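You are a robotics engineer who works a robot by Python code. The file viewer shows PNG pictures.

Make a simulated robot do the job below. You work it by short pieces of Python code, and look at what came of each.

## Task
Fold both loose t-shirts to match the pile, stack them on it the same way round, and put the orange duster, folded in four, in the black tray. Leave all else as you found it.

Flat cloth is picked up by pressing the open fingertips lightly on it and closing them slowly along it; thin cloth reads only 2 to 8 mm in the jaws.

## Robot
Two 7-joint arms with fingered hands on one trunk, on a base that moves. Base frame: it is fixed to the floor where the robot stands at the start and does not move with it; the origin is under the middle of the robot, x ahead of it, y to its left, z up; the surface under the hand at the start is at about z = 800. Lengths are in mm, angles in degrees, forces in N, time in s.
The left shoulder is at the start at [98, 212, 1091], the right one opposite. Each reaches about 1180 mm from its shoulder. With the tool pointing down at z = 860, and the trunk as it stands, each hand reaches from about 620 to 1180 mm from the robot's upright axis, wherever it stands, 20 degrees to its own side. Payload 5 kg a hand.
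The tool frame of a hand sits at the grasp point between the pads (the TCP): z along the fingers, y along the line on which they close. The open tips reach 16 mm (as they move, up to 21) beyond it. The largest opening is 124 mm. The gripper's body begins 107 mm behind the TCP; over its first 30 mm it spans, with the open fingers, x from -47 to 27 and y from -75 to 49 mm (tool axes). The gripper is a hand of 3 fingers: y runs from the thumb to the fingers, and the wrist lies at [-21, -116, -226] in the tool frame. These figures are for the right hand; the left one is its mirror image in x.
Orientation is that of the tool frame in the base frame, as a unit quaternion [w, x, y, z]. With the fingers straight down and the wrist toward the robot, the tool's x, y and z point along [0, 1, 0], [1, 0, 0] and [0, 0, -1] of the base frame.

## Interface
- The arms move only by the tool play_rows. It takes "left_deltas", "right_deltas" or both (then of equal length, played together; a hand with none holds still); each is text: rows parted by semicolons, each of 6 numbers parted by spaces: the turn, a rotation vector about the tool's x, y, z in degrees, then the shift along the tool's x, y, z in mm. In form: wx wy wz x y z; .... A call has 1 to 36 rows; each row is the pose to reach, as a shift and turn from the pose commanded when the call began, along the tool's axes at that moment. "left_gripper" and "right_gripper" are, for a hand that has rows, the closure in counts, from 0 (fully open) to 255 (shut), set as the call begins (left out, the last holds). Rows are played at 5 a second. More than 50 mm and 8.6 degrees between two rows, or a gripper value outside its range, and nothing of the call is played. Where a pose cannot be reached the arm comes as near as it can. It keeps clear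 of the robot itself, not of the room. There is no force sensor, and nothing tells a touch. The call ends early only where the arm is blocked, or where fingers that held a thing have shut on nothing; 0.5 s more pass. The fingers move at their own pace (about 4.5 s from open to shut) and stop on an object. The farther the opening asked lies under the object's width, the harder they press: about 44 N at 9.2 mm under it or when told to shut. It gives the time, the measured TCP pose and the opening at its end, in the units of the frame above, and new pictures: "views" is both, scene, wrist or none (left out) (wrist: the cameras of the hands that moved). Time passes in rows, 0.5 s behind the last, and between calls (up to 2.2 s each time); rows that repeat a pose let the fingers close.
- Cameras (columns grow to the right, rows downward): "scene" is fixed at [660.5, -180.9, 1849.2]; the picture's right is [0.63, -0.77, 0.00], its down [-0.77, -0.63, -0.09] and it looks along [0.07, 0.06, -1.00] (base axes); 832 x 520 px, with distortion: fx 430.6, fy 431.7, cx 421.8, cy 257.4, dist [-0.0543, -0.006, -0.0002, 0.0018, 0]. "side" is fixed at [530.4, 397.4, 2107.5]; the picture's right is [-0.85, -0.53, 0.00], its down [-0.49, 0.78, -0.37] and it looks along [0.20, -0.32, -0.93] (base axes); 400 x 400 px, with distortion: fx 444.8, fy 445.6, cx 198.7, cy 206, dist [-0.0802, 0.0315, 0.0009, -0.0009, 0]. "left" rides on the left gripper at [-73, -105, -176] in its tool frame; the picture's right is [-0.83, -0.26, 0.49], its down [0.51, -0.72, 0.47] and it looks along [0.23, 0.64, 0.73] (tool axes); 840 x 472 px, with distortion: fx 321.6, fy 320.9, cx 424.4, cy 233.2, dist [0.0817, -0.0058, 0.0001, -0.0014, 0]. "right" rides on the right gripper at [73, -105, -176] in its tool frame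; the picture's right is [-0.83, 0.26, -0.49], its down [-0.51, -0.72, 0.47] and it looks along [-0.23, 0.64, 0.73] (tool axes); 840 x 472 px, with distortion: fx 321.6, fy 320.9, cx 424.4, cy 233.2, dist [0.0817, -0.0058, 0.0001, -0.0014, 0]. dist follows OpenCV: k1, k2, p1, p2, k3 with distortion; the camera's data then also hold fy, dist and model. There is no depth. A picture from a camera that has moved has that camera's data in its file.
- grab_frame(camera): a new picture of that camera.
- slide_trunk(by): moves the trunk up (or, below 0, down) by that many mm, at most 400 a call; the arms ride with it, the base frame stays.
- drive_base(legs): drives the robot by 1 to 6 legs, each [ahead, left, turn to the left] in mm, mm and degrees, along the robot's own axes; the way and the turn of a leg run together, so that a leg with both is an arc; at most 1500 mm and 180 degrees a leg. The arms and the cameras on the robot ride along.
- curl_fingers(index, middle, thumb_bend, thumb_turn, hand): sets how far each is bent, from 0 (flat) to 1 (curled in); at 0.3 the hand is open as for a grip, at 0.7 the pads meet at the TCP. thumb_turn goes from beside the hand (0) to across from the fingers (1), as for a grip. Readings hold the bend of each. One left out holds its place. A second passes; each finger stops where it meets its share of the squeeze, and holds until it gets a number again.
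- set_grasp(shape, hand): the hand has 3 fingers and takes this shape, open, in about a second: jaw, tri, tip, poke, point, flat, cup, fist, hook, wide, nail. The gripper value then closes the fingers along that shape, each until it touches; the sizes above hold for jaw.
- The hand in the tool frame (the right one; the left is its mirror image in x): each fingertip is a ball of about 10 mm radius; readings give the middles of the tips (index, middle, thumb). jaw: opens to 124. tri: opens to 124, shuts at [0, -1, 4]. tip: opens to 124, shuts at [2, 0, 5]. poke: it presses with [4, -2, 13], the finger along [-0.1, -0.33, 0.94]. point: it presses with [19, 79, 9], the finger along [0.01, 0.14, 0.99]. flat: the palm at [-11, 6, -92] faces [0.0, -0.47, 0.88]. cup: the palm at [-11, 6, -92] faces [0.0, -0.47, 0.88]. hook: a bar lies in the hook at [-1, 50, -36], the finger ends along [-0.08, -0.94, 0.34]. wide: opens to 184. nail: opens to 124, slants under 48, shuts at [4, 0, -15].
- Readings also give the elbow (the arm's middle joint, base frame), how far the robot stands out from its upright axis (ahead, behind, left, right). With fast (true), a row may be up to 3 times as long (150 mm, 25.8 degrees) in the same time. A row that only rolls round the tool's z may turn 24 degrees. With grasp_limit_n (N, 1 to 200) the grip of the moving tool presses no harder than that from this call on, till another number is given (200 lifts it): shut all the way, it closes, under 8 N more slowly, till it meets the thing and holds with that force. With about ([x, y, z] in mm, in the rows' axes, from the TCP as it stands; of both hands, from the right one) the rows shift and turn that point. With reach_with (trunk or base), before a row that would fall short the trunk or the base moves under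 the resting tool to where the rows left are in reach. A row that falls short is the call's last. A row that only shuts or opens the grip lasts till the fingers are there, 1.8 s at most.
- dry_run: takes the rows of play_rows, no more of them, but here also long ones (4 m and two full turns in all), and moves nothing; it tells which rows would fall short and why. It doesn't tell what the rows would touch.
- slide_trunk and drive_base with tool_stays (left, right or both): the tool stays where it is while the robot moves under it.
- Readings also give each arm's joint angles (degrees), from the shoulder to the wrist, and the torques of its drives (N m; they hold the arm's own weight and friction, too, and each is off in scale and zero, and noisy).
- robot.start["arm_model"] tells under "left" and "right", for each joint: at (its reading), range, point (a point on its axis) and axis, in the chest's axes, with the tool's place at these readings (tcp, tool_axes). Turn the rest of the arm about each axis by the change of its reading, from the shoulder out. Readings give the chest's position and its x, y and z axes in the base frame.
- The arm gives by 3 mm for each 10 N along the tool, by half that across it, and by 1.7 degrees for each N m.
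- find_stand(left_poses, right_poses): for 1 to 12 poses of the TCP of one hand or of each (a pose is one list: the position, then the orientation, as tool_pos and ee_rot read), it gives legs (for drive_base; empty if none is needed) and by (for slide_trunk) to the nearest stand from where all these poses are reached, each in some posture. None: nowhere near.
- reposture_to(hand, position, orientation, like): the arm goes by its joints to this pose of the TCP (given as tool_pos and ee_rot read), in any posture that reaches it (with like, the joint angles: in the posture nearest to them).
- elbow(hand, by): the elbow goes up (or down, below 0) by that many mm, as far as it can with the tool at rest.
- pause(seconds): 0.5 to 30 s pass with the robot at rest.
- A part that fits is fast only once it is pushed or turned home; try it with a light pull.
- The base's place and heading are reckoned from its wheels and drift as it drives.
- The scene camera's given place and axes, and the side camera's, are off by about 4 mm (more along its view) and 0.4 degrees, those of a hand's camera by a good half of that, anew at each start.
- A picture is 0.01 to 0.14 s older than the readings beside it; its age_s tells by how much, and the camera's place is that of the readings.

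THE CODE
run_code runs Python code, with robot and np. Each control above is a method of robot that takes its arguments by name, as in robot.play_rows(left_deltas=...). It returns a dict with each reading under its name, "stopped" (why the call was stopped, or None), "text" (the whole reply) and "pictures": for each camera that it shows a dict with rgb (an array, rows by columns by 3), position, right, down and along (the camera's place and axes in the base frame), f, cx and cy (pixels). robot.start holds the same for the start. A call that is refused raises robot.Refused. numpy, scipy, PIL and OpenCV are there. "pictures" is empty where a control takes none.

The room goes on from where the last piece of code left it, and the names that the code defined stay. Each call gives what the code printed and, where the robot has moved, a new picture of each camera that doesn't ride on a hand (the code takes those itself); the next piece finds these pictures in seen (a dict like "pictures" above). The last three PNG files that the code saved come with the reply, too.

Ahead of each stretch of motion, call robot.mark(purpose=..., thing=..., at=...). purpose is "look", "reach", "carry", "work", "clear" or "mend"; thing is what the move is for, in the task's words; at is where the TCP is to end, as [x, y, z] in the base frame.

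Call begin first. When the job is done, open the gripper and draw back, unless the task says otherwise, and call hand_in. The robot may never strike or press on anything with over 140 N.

Request:
begin()

```text
The code runs in /workdir/runs/start0.
clock: 0.0
left_tool_pos: [663.0, 254.1, 1007.3]
left_ee_rot: [-0.002, 0.709, 0.705, -0.004]
left_finger_gap: 123.9
left_shape: jaw
left_bend: [0.3, 0.3, 0.3, 0.97]
left_fingertips: [[-8.6, 70.9, 3.2], [16.4, 70.8, 4.9], [-0.4, -72.2, 1.7]]
left_joint angles: [106.1, 60.2, -45.6, 126.8, 65.7, -98.1, 54.2]
left_joint torques: [27.88, 10.07, 15.82, 2.02, -1.22, 0.78, 0.14]
left_elbow: [351.0, 614.0, 1026.1]
right_tool_pos: [658.2, -216.1, 960.9]
right_ee_rot: [-0.002, 0.706, 0.708, -0.004]
right_finger_gap: 123.5
right_shape: jaw
right_bend: [0.3, 0.3, 0.3, 0.97]
right_fingertips: [[8.7, 70.9, 4.3], [-15.2, 72.7, 4.9], [0.1, -72.7, 2.3]]
right_joint angles: [95.8, 52.8, -39.5, 129.7, -123.0, 103.5, -124.4]
right_joint torques: [31.25, 7.7, 11.91, -1.69, -0.73, -1.13, 0.1]
right_elbow: [377.8, -579.0, 961.0]
trunk travel left (down, up): [-280.0, 284.0]
robot x, y, heading: [-1.5, 2.7, -0.0]
stands out: [760.0, 300.0, 710.0, 670.0]
chest position: [81.9, -0.0, 1102.6]
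chest axes: [[0.8097, 0.0, -0.5869], [0.0, 1.0, 0.0], [0.5869, 0.0, 0.8097]]
at 0 s; pictures: scene, side
```

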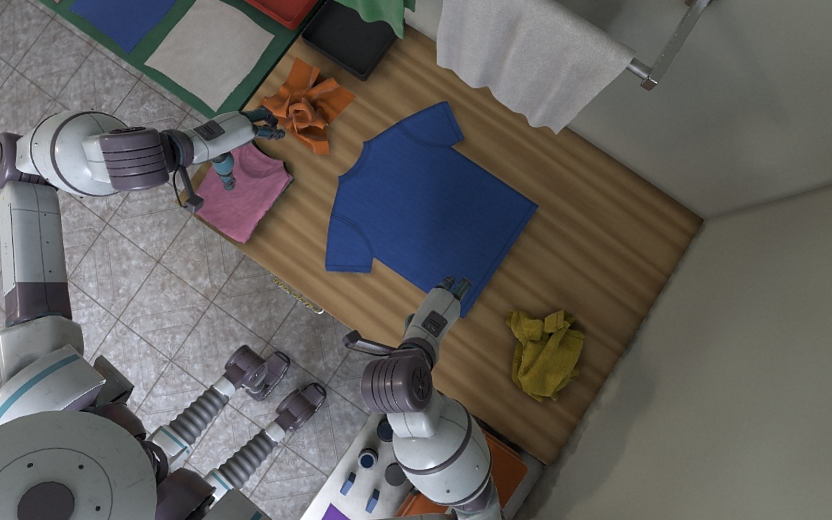

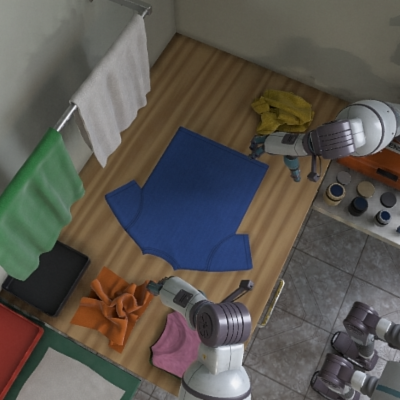

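```python
import numpy as np, cv2
from PIL import Image
print(robot.start.keys())
for k,v in robot.start['pictures'].items():
    print(k,{a:(b if a!='rgb' else b.shape) for a,b in v.items()})
print(robot.start['arm_model'])
P={}
for c in ['scene','side','left','right']:
    r=robot.grab_frame(camera=c)
    P[c]=r['pictures'][c]
    print(c,{a:(b if a!='rgb' else b.shape) for a,b in P[c].items()})
Image.fromarray(P['scene']['rgb']).resize((1664,1040),Image.LANCZOS).save('s.png')
Image.fromarray(P['left']['rgb']).save('l.png')
Image.fromarray(P['right']['rgb']).save('r.png')
```

```text
dict_keys(['stopped', 'text', 'clock', 'left_tool_pos', 'left_ee_rot', 'left_finger_gap', 'left_shape', 'left_bend', 'left_fingertips', 'left_joint angles', 'left_joint torques', 'left_elbow', 'right_tool_pos', 'right_ee_rot', 'right_finger_gap', 'right_shape', 'right_bend', 'right_fingertips', 'right_joint angles', 'right_joint torques', 'right_elbow', 'trunk travel left (down, up)', 'robot x, y, heading', 'stands out', 'chest position', 'chest axes', 'pictures', 'arm_model'])
scene {'position': array([ 660.5, -180.9, 1849.2]), 'right': array([ 0.6332, -0.774 ,  0.    ]), 'down': array([-0.7707, -0.6305, -0.0923]), 'along': array([ 0.0715,  0.0585, -0.9957]), 'f': 430.6, 'cx': 421.8, 'cy': 257.4, 'fy': 431.7, 'dist': array([-0.0543, -0.006 , -0.0002,  0.0018,  0.    ]), 'model': 'radial', 'age_s': 0.09, 'rgb': (520, 832, 3)}
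right {'position': array([ 554.4, -142.6, 1138.3]), 'right': array([ 0.2665, -0.8277,  0.4938]), 'down': array([-0.7247, -0.5099, -0.4635]), 'along': array([ 0.6354, -0.2343, -0.7358]), 'f': 321.6, 'cx': 424.4, 'cy': 233.2, 'fy': 320.9, 'dist': array([ 0.0817, -0.0058,  0.0001, -0.0014,  0.    ]), 'model': 'radial', 'age_s': 0.045, 'rgb': (472, 840, 3)}
left {'position': array([ 558.5,  182.5, 1183.7]), 'right': array([-0.2707, -0.8296, -0.4883]), 'down': array([-0.722 ,  0.5105, -0.467 ]), 'along': array([ 0.6367,  0.2262, -0.7372]), 'f': 321.6, 'cx': 424.4, 'cy': 233.2, 'fy': 320.9, 'dist': array([ 0.0817, -0.0058,  0.0001, -0.0014,  0.    ]), 'model': 'radial', 'age_s': 0.051, 'rgb': (472, 840, 3)}
side {'position': array([ 530.4,  397.4, 2107.5]), 'right': array([-0.8457, -0.5336,  0.    ]), 'down': array([-0.4948,  0.7841, -0.3747]), 'along': array([ 0.1999, -0.3169, -0.9272]), 'f': 444.8, 'cx': 198.7, 'cy': 206.0, 'fy': 445.6, 'dist': array([-0.0802,  0.0315,  0.0009, -0.0009,  0.    ]), 'model': 'radial', 'age_s': 0.097, 'rgb': (400, 400, 3)}
{'left': {'at': [106.09, 60.21, -45.63, 126.79, 65.72, -98.09, 54.21], 'range': [[-66.0, 170.0], [-23.0, 147.0], [-147.0, 147.0], [2.0, 144.0], [-164.0, 164.0], [-115.0, 115.0], [-172.0, 172.0]], 'point': [[20.0, 127.9, 0.0], [20.0, 211.7, 0.0], [88.5, 336.3, 19.8], [262.8, 614.2, 96.2], [290.3, 517.9, 202.1], [301.2, 276.4, 380.3], [353.7, 276.2, 363.7]], 'axis': [[0.0, -1.0, 0.0], [-0.2772, 0.0, 0.9608], [-0.4773, -0.8679, -0.1377], [0.7812, -0.3474, -0.5187], [-0.0364, 0.8042, -0.5933], [-0.2469, -0.5825, -0.7744], [-0.9536, 0.004, 0.301]], 'slides': [False, False, False, False, False, False, False], 'tcp': [526.3, 254.1, 263.8], 'tool_axes': [[0.0047, 1.0, 0.0014], [0.8143, -0.0046, 0.5804], [0.5804, -0.0015, -0.8143]]},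 'right': {'at': [95.84, 52.81, -39.55, 129.67, -122.98, 103.45, -124.43], 'range': [[-66.0, 170.0], [-23.0, 147.0], [-147.0, 147.0], [2.0, 144.0], [-164.0, 164.0], [-115.0, 115.0], [-172.0, 172.0]], 'point': [[20.0, -128.0, 0.0], [20.0, -211.7, 0.0], [106.3, -326.1, 8.8], [323.0, -579.0, 58.8], [341.5, -478.5, 162.8], [324.7, -236.8, 340.2], [377.1, -236.9, 323.7]], 'axis': [[0.0, -1.0, 0.0], [0.1018, 0.0, -0.9948], [0.6013, -0.7966, 0.0615], [-0.6759, -0.4661, 0.5709], [-0.0559, 0.8048, 0.5909], [-0.2486, 0.5619, -0.7889], [0.9535, -0.0015, -0.3015]], 'slides': [False, False, False, False, False, False, False], 'tcp': [549.8, -216.0, 223.6], 'tool_axes': [[0.0001, 1.0, -0.0044], [0.8146, 0.0024, 0.58], [0.5801, -0.0036, -0.8146]]}}
scene {'position': array([ 660.5, -180.9, 1849.2]), 'right': array([ 0.6332, -0.774 ,  0.    ]), 'down': array([-0.7707, -0.6305, -0.0923]), 'along': array([ 0.0715,  0.0585, -0.9957]), 'f': 430.6, 'cx': 421.8, 'cy': 257.4, 'fy': 431.7, 'dist': array([-0.0543, -0.006 , -0.0002,  0.0018,  0.    ]), 'model': 'radial', 'age_s': 0.09, 'rgb': (520, 832, 3)}
side {'position': array([ 530.4,  397.4, 2107.5]), 'right': array([-0.8457, -0.5336,  0.    ]), 'down': array([-0.4948,  0.7841, -0.3747]), 'along': array([ 0.1999, -0.3169, -0.9272]), 'f': 444.8, 'cx': 198.7, 'cy': 206.0, 'fy': 445.6, 'dist': array([-0.0802,  0.0315,  0.0009, -0.0009,  0.    ]), 'model': 'radial', 'age_s': 0.097, 'rgb': (400, 400, 3)}
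left {'position': array([ 558.5,  182.5, 1183.7]), 'right': array([-0.2707, -0.8296, -0.4883]), 'down': array([-0.722 ,  0.5105, -0.467 ]), 'along': array([ 0.6367,  0.2262, -0.7372]), 'f': 321.6, 'cx': 424.4, 'cy': 233.2, 'fy': 320.9, 'dist': array([ 0.0817, -0.0058,  0.0001, -0.0014,  0.    ]), 'model': 'radial', 'age_s': 0.051, 'rgb': (472, 840, 3)}
right {'position': array([ 554.4, -142.6, 1138.3]), 'right': array([ 0.2665, -0.8277,  0.4938]), 'down': array([-0.7247, -0.5099, -0.4635]), 'along': array([ 0.6354, -0.2343, -0.7358]), 'f': 321.6, 'cx': 424.4, 'cy': 233.2, 'fy': 320.9, 'dist': array([ 0.0817, -0.0058,  0.0001, -0.0014,  0.    ]), 'model': 'radial', 'age_s': 0.045, 'rgb': (472, 840, 3)}
at 0 s; pictures: s.png, l.png, r.png
```

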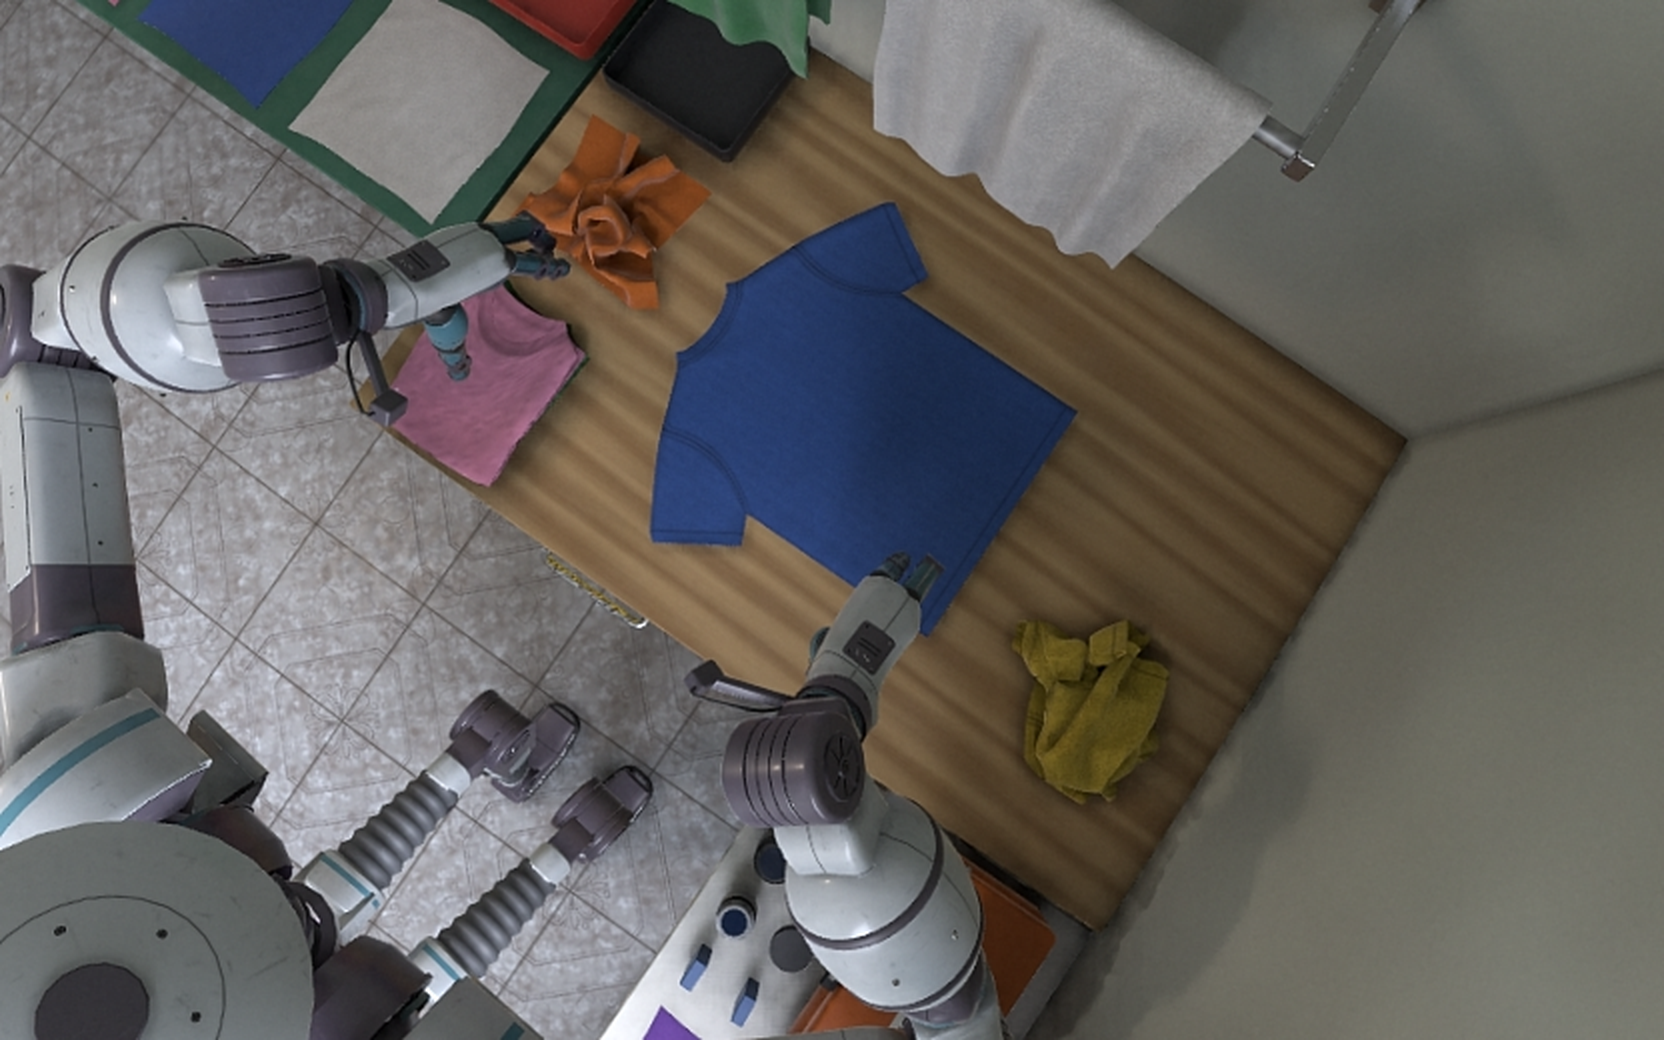

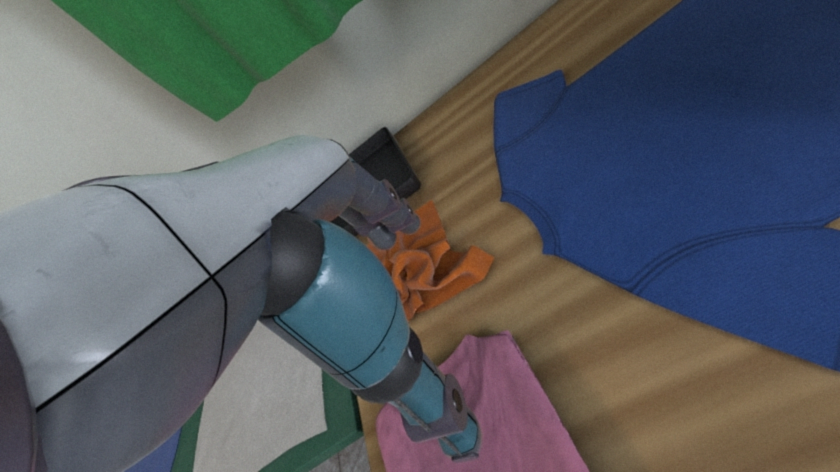

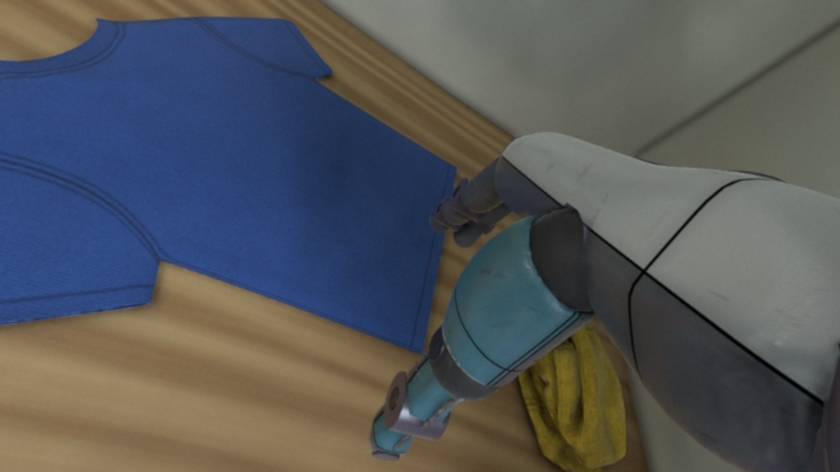

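```python
from scipy.spatial.transform import Rotation as Rot, Slerp
def proj(c,X):
    X=np.asarray(X,float); d=X-c['position']
    z=d@c['along']; x=(d@c['right'])/z; y=(d@c['down'])/z
    k1,k2,p1,p2,k3=c['dist']; r2=x*x+y*y; q=1+k1*r2+k2*r2*r2+k3*r2**3
    xd=x*q+2*p1*x*y+p2*(r2+2*x*x); yd=y*q+p1*(r2+2*y*y)+2*p2*x*y
    u=c['f']*xd+c['cx']; v=c['fy']*yd+c['cy']
    bad=(z<=0)|(r2>3.0)
    return np.stack([np.where(bad,-1e4,u),np.where(bad,-1e4,v)],-1)
def ray(c,u,v):
    K=np.array([[c['f'],0,c['cx']],[0,c['fy'],c['cy']],[0,0,1.]])
    p=cv2.undistortPointsIter(np.array([[[u,v]]],float),K,np.array(c['dist'],float),None,None,(3,50,1e-9))[0,0]
    d=p[0]*c['right']+p[1]*c['down']+c['along']; return d/np.linalg.norm(d)
def hit(c,u,v,z=800):
    d=ray(c,u,v); return c['position']+d*(z-c['position'][2])/d[2]
def tri(obs):
    A=np.zeros((3,3));b=np.zeros(3)
    for c,u,v in obs:
        d=ray(c,u,v);M=np.eye(3)-np.outer(d,d);A+=M;b+=M@c['position']
    X=np.linalg.solve(A,b)
    return X,[np.linalg.norm(np.cross(X-c['position'],ray(c,u,v))) for c,u,v in obs]
def grab(cam,n=1):
    ims=[]
    for i in range(n):
        c=robot.grab_frame(camera=cam)['pictures'][cam]; ims.append(c['rgb'].astype(np.float32))
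    c=dict(c); c['rgb']=np.clip(np.mean(ims,0),0,255).astype(np.uint8); return c
def ortho(c,x0=400,x1=1350,y0=-800,y1=650,z=800,s=1.0,grid=100,name=None,gain=1.3,pts=None):
    # picture: up = +x, left = +y
    W=int((y1-y0)*s);H=int((x1-x0)*s)
    yy=y1-(np.arange(W)+0.5)/s; xx=x1-(np.arange(H)+0.5)/s
    Y,X=np.meshgrid(yy,xx); uv=proj(c,np.stack([X,Y,np.full_like(X,z)],-1)).astype(np.float32)
    im=cv2.remap(c['rgb'],uv[...,0],uv[...,1],cv2.INTER_CUBIC)
    im=np.clip(im.astype(np.float32)*gain,0,255).astype(np.uint8)
    if grid:
        ov=im.copy()
        for x in range(int(np.ceil(x0/grid)*grid),int(x1)+1,grid):
            r=int((x1-x)*s); cv2.line(ov,(0,r),(W,r),(255,255,255),1)
        for y in range(int(np.ceil(y0/grid)*grid),int(y1)+1,grid):
            q=int((y1-y)*s); cv2.line(ov,(q,0),(q,H),(255,255,255),1)
        im=cv2.addWeighted(ov,0.25,im,0.75,0)
        for x in range(int(np.ceil(x0/grid)*grid),int(x1)+1,grid):
            cv2.putText(im,str(x),(2,int((x1-x)*s)-2),0,0.45,(255,255,0),1,cv2.LINE_AA)
        for y in range(int(np.ceil(y0/grid)*grid),int(y1)+1,grid):
            cv2.putText(im,str(y),(int((y1-y)*s)+2,12),0,0.45,(255,255,0),1,cv2.LINE_AA)
    if pts is not None:
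        for p in pts: cv2.circle(im,(int((y1-p[1])*s),int((x1-p[0])*s)),4,(255,0,0),1,cv2.LINE_AA)
    if name: Image.fromarray(im).save(name)
    return im
def crop(c,u0,v0,u1,v1,k=4,name='c.png',gain=1.3):
    im=c['rgb'][v0:v1,u0:u1]; im=cv2.resize(im,None,fx=k,fy=k,interpolation=cv2.INTER_CUBIC)
    im=np.clip(im.astype(np.float32)*gain,0,255).astype(np.uint8); Image.fromarray(im).save(name); return im
S0=grab('scene',6); D0=grab('side',6); L0=grab('left',3); R0=grab('right',3)
ortho(S0,name='a.png'); ortho(D0,name='b.png')
Image.fromarray(D0['rgb']).resize((1200,1200),Image.LANCZOS).save('c.png')
```

```text
at 0 s; pictures: a.png, b.png, c.png
```

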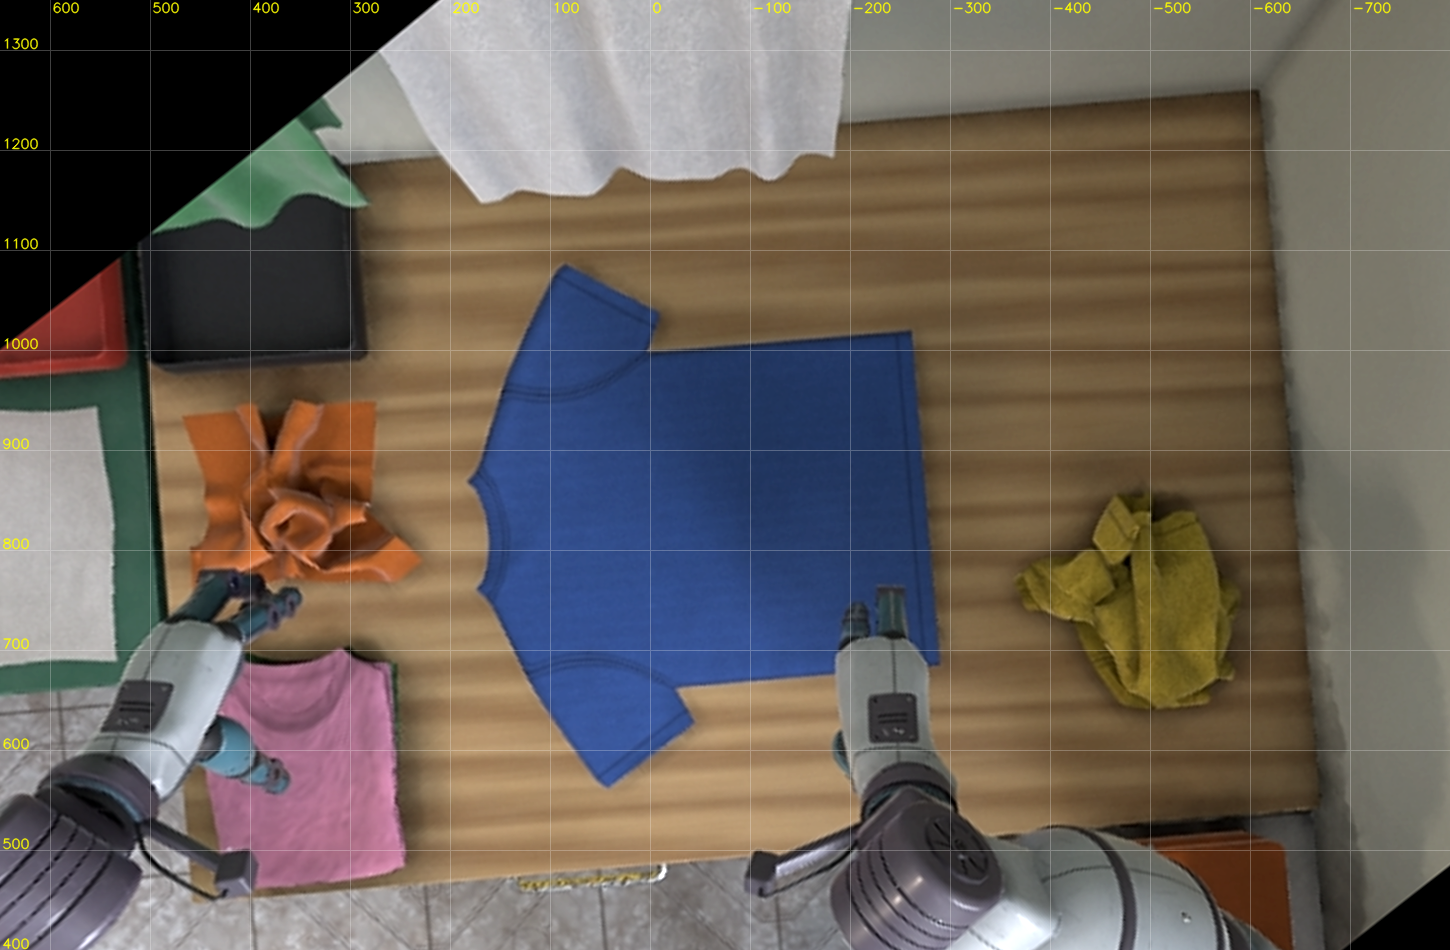

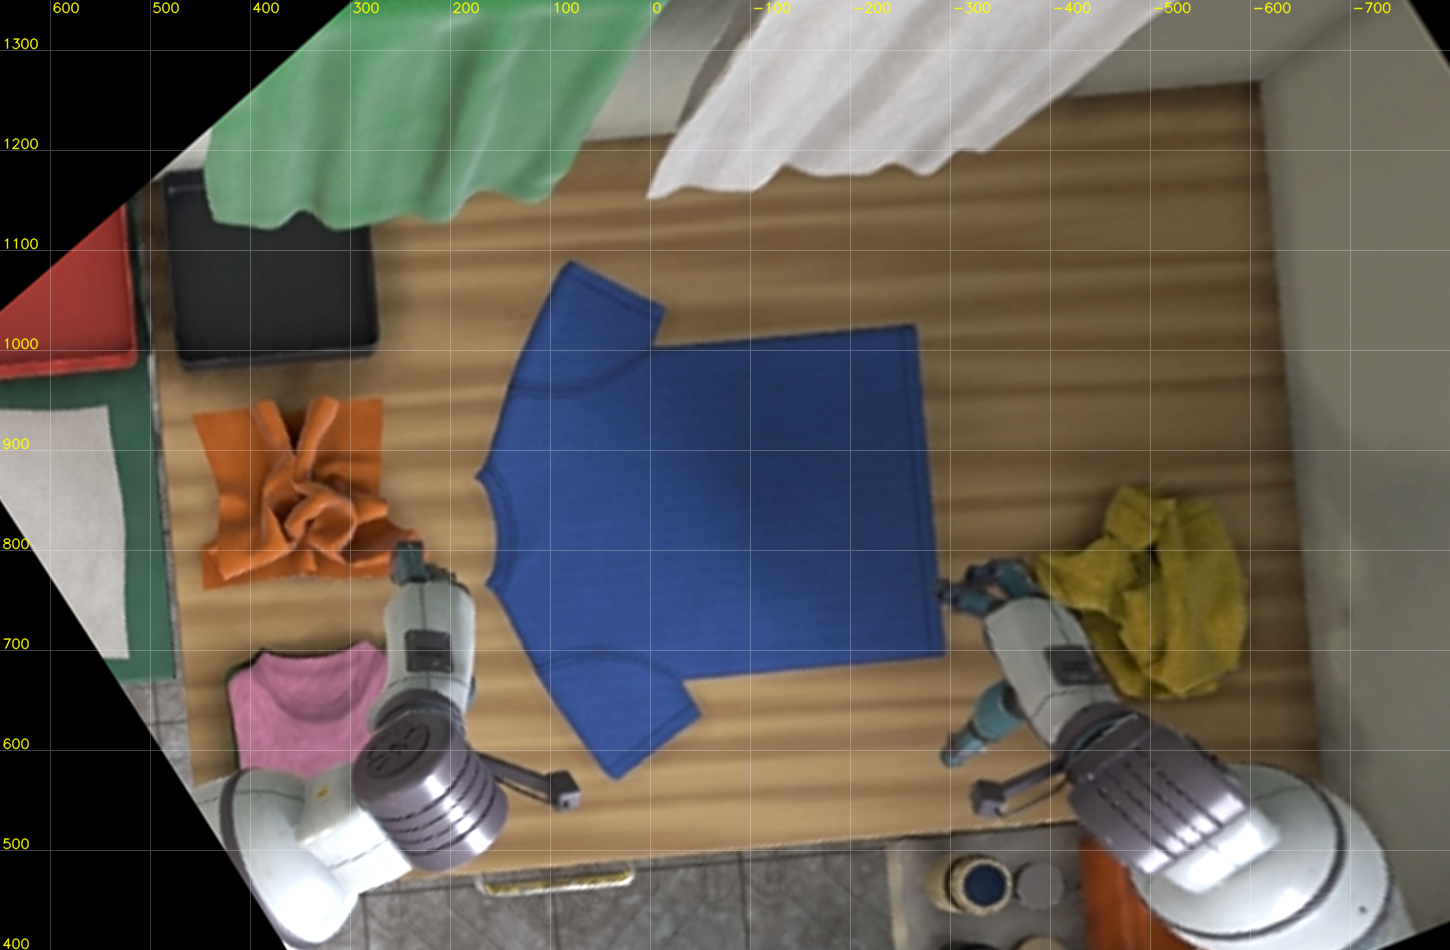

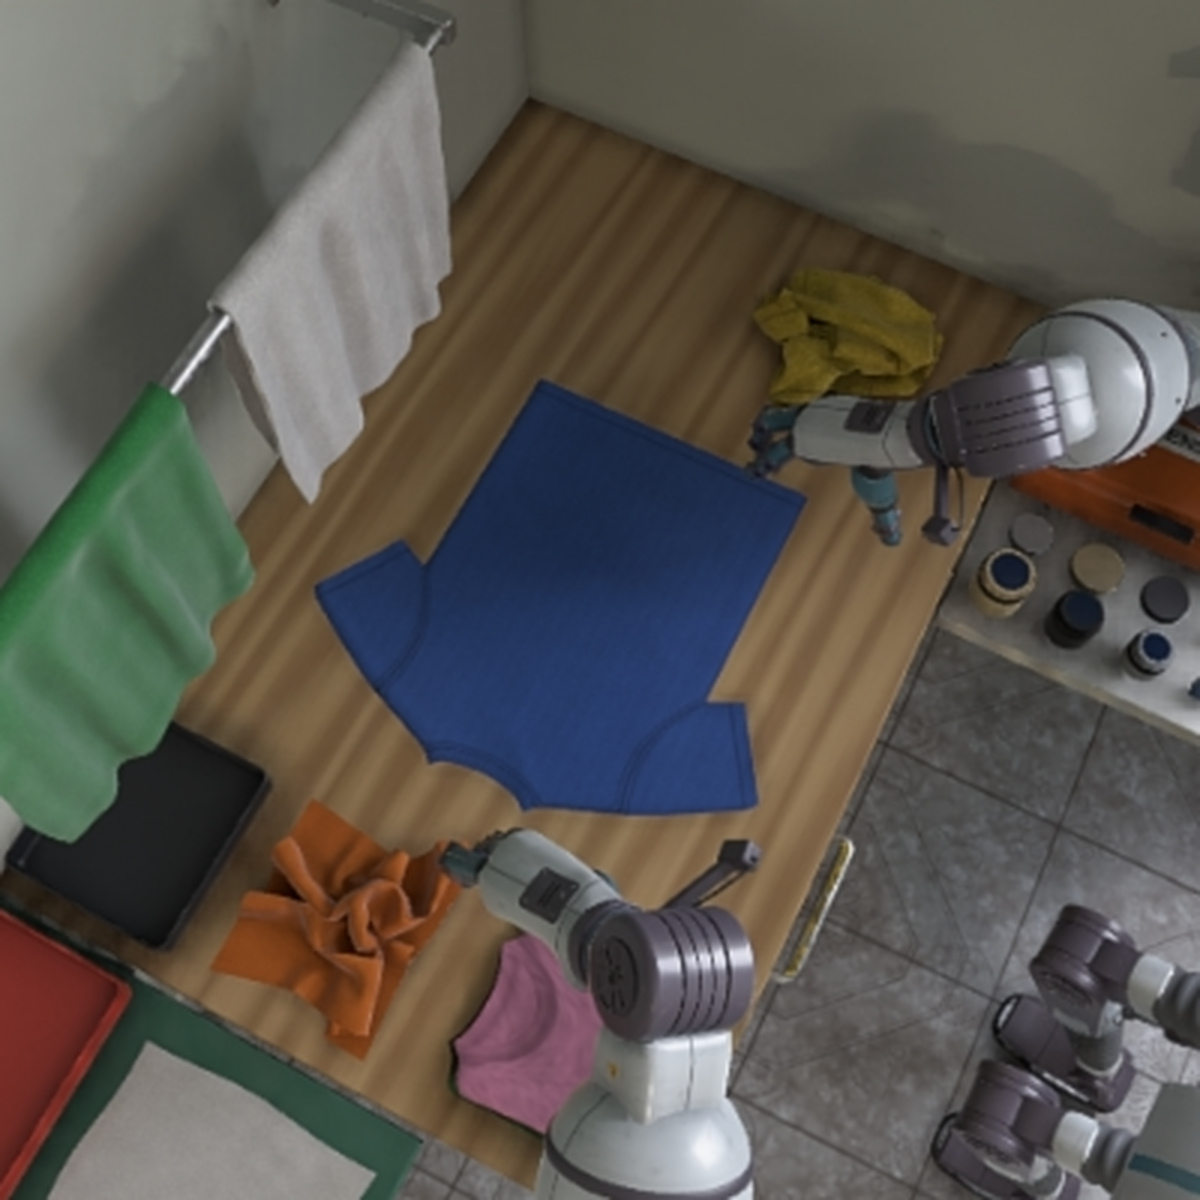

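```python
a=ortho(S0,430,750,200,500,z=820,s=2.5,grid=50)
b=ortho(D0,430,750,200,500,z=820,s=2.5,grid=50)
c=ortho(L0,430,750,200,500,z=820,s=2.5,grid=50)
Image.fromarray(np.hstack([a,b,c])).save('a.png')
a=ortho(S0,600,900,-630,-330,z=820,s=2.5,grid=50,gain=1.8)
b=ortho(D0,600,900,-630,-330,z=820,s=2.5,grid=50,gain=1.8)
c=ortho(R0,600,900,-630,-330,z=820,s=2.5,grid=50,gain=1.8)
Image.fromarray(np.hstack([a,b,c])).save('b.png')
a=ortho(S0,700,1000,200,500,z=805,s=2.5,grid=50)
b=ortho(D0,700,1000,200,500,z=805,s=2.5,grid=50)
c=ortho(L0,700,1000,200,500,z=805,s=2.5,grid=50)
Image.fromarray(np.hstack([a,b,c])).save('c.png')
```

```text
at 0 s; pictures: none, as the robot has not moved
```

View /workdir/runs/start0/a.png

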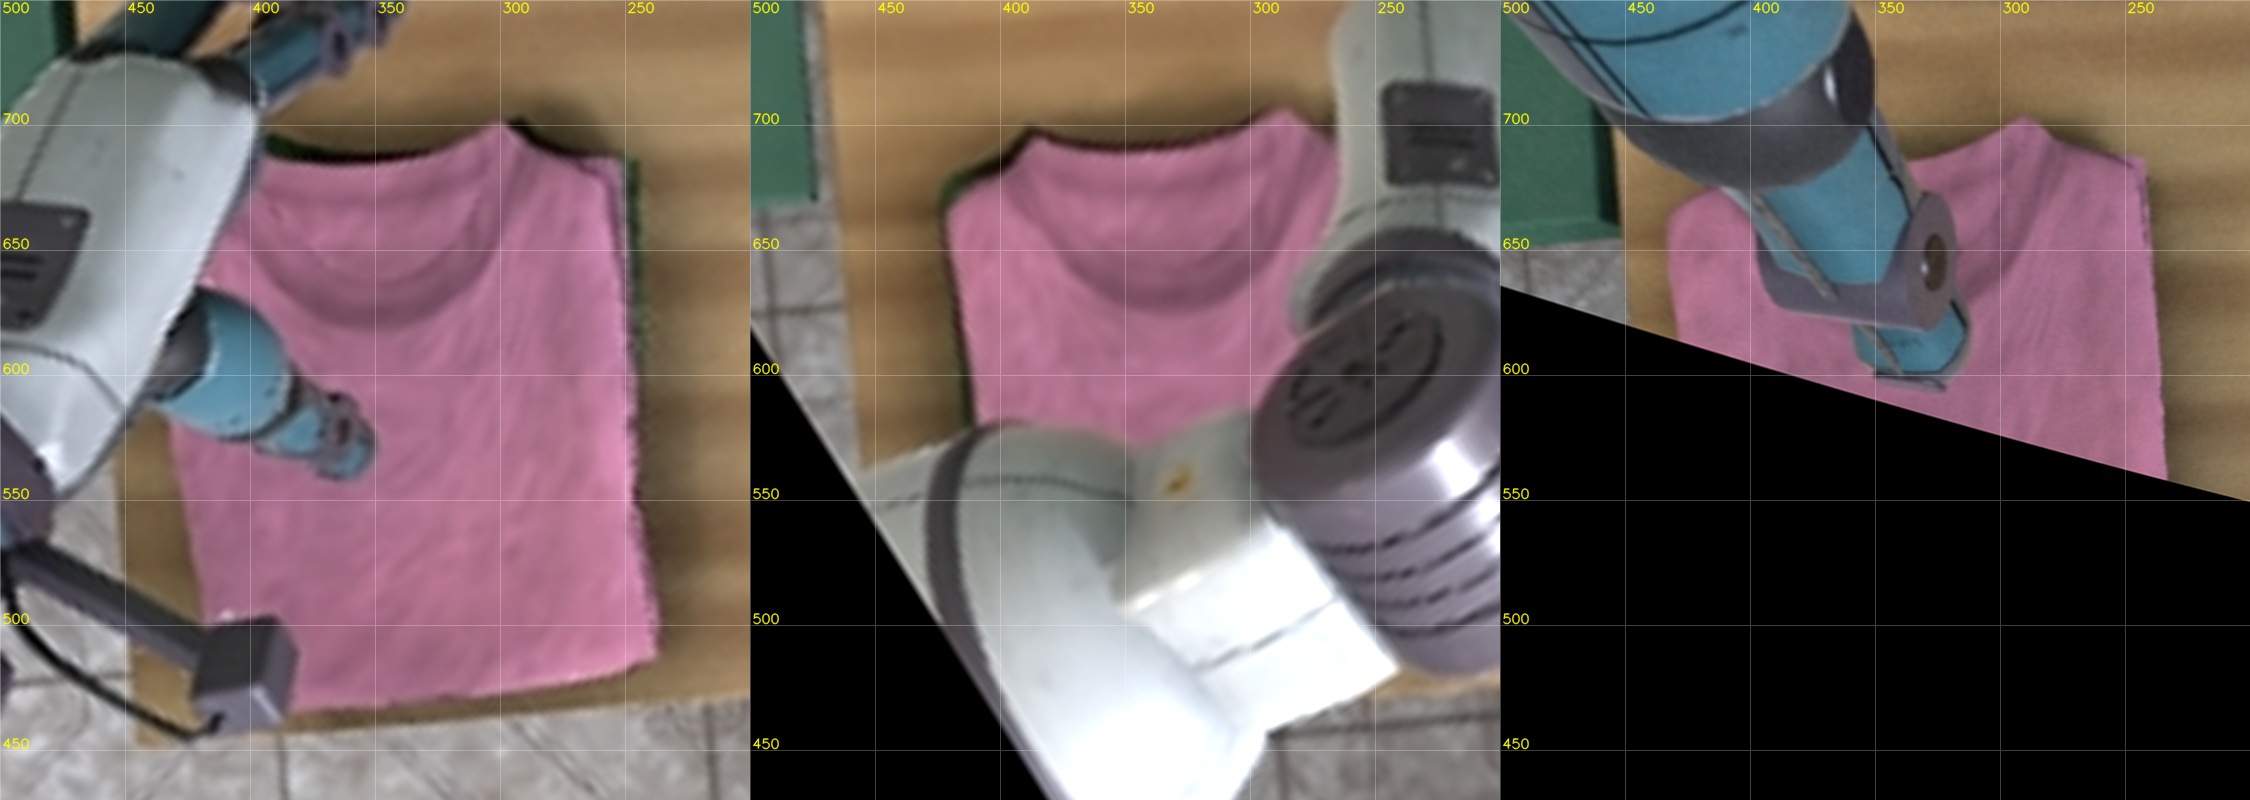

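View /workdir/runs/start0/b.png

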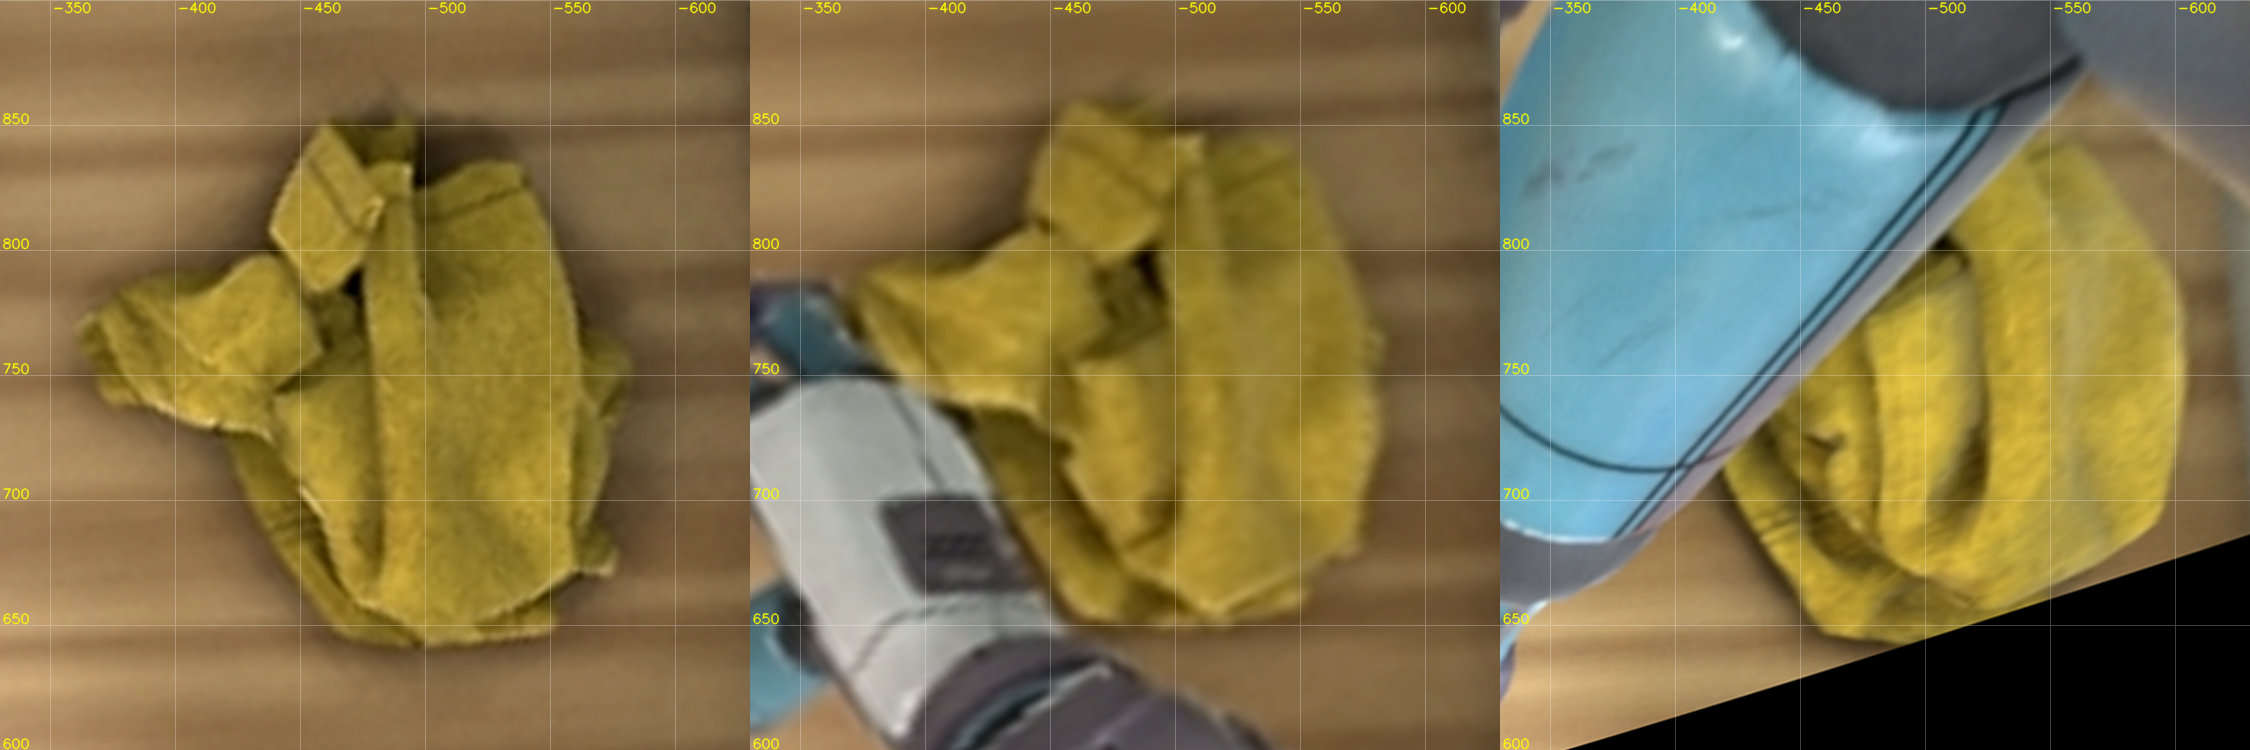

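View /workdir/runs/start0/c.png

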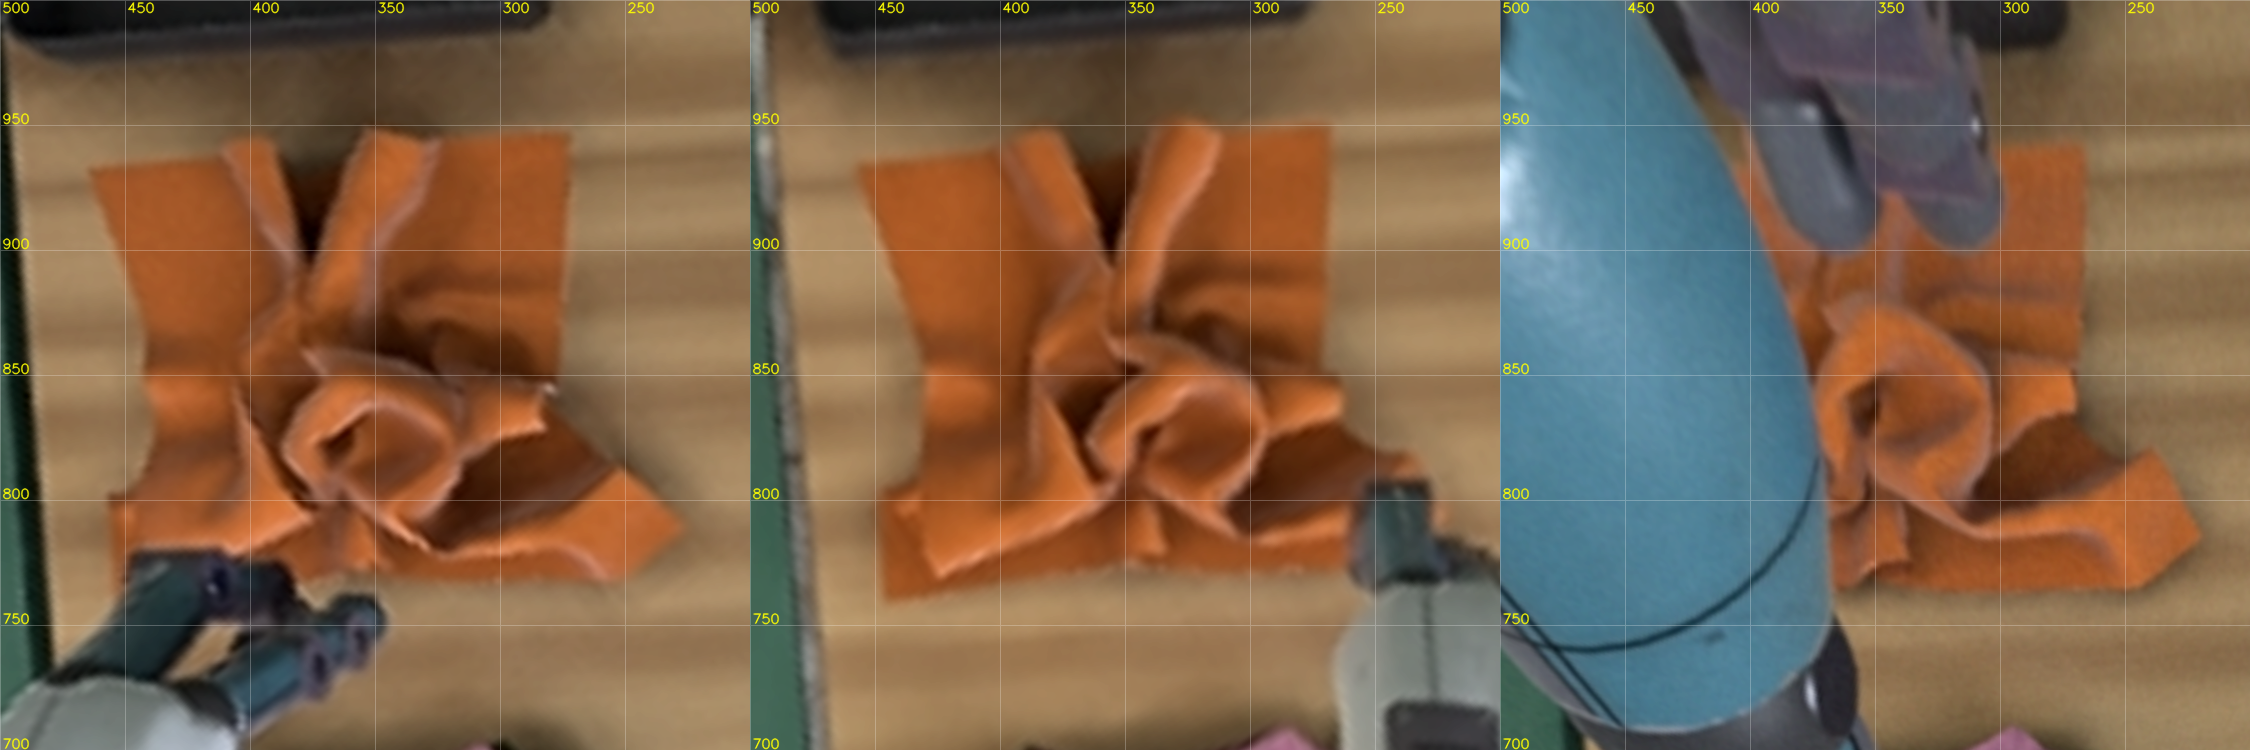

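```python
ortho(S0,520,1120,-320,220,z=800,s=1.6,grid=50,name='a.png',gain=1.6)
ortho(L0,520,1120,-320,220,z=800,s=1.6,grid=50,name='b.png',gain=1.6)
ortho(R0,520,1120,-320,220,z=800,s=1.6,grid=50,name='c.png',gain=1.6)
# towel / rail
print('white towel left low corner',tri([(S0,874/2,127/2),(D0,310/3,502/3)]))
print('white towel right low corner',tri([(S0,1114/2,268/2),(D0,451/3,270/3)]))
print('rail end',tri([(S0,1297/2,163/2),(D0,443/3,28/3)]))
print('green low corner',tri([(S0,806/2,77/2),(D0,253/3,580/3)]))
print('hem far',tri([(S0,1076/2,411/2),(D0,541/3,380/3),(R0,456,168)]))
print('sleeve far',tri([(S0,892/2,202/2),(D0,315/3,590/3),(R0,291,21),(L0,496,96)]))
print('armpit near',tri([(S0,748/2,516/2),(D0,708/3,701/3),(R0,160,261),(L0,826,225)]))
print('neck far',tri([(S0,727/2,284/2),(D0,430/3,764/3),(R0,97,19),(L0,500,200)]))
print('pink neck',tri([(S0,566/2,323/2),(D0,527/3,935/3),(L0,467,335)]))
print('pink shoulder',tri([(S0,584/2,354/2),(L0,511,331)]))
print('tray corner',tri([(S0,728/2,153/2),(D0,268/3,775/3),(L0,419,183)]))
print('tray corner2',tri([(S0,603/2,69/2),(D0,161/3,946/3)]))
```

```text
white towel left low corner (array([1027.15559451,   81.28827507, 1061.73803119]), [np.float64(0.12681224152732665), np.float64(0.12681224152711415)])
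white towel right low corner (array([1059.46919791, -184.63087451, 1067.58826404]), [np.float64(0.3762223016261986), np.float64(0.37622230162570597)])
rail end (array([1071.13975109, -234.14069935, 1316.43705769]), [np.float64(1.4510608546478867), np.float64(1.4510608546476276)])
green low corner (array([1025.95629785,  166.87071104, 1059.34308473]), [np.float64(0.8045766404144269), np.float64(0.8045766404147114)])
hem far (array([1020.53770826, -263.37227533,  797.20394529]), [np.float64(2.568541529842814), np.float64(2.334256625655186), np.float64(1.743558390735642)])
sleeve far (array([1084.79531661,   82.85331377,  796.90482934]), [np.float64(4.0359727944161605), np.float64(0.1724570889839541), np.float64(2.2130528513391923), np.float64(1.9856607959274786)])
armpit near (array([661.661502  , -32.98752635, 803.36998077]), [np.float64(3.1258468513858855), np.float64(3.5600990199497464), np.float64(2.6106626108597655), np.float64(2.2276633538663178)])
neck far (array([868.39790718, 175.52926022, 798.16934934]), [np.float64(4.271446845450158), np.float64(1.7968107896249614), np.float64(3.2490515835806764), np.float64(2.9726877871061763)])
pink neck (array([690.18819494, 275.35633807, 860.39985614]), [np.float64(9.111598689008419), np.float64(6.357052311802334), np.float64(4.386899770908104)])
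pink shoulder (array([681.79775648, 241.30926968, 836.57648198]), [np.float64(5.158637669899452), np.float64(5.158637669899279)])
tray corner (array([996.05437525, 278.02111224, 810.88526811]), [np.float64(8.389106069960231), np.float64(4.538168233085872), np.float64(6.832019040891366)])
tray corner2 (array([970.87851591, 463.5458367 , 851.81477369]), [np.float64(2.1430225313428575), np.float64(2.1430225313430213)])
at 0 s; pictures: a.png, b.png, c.png
```

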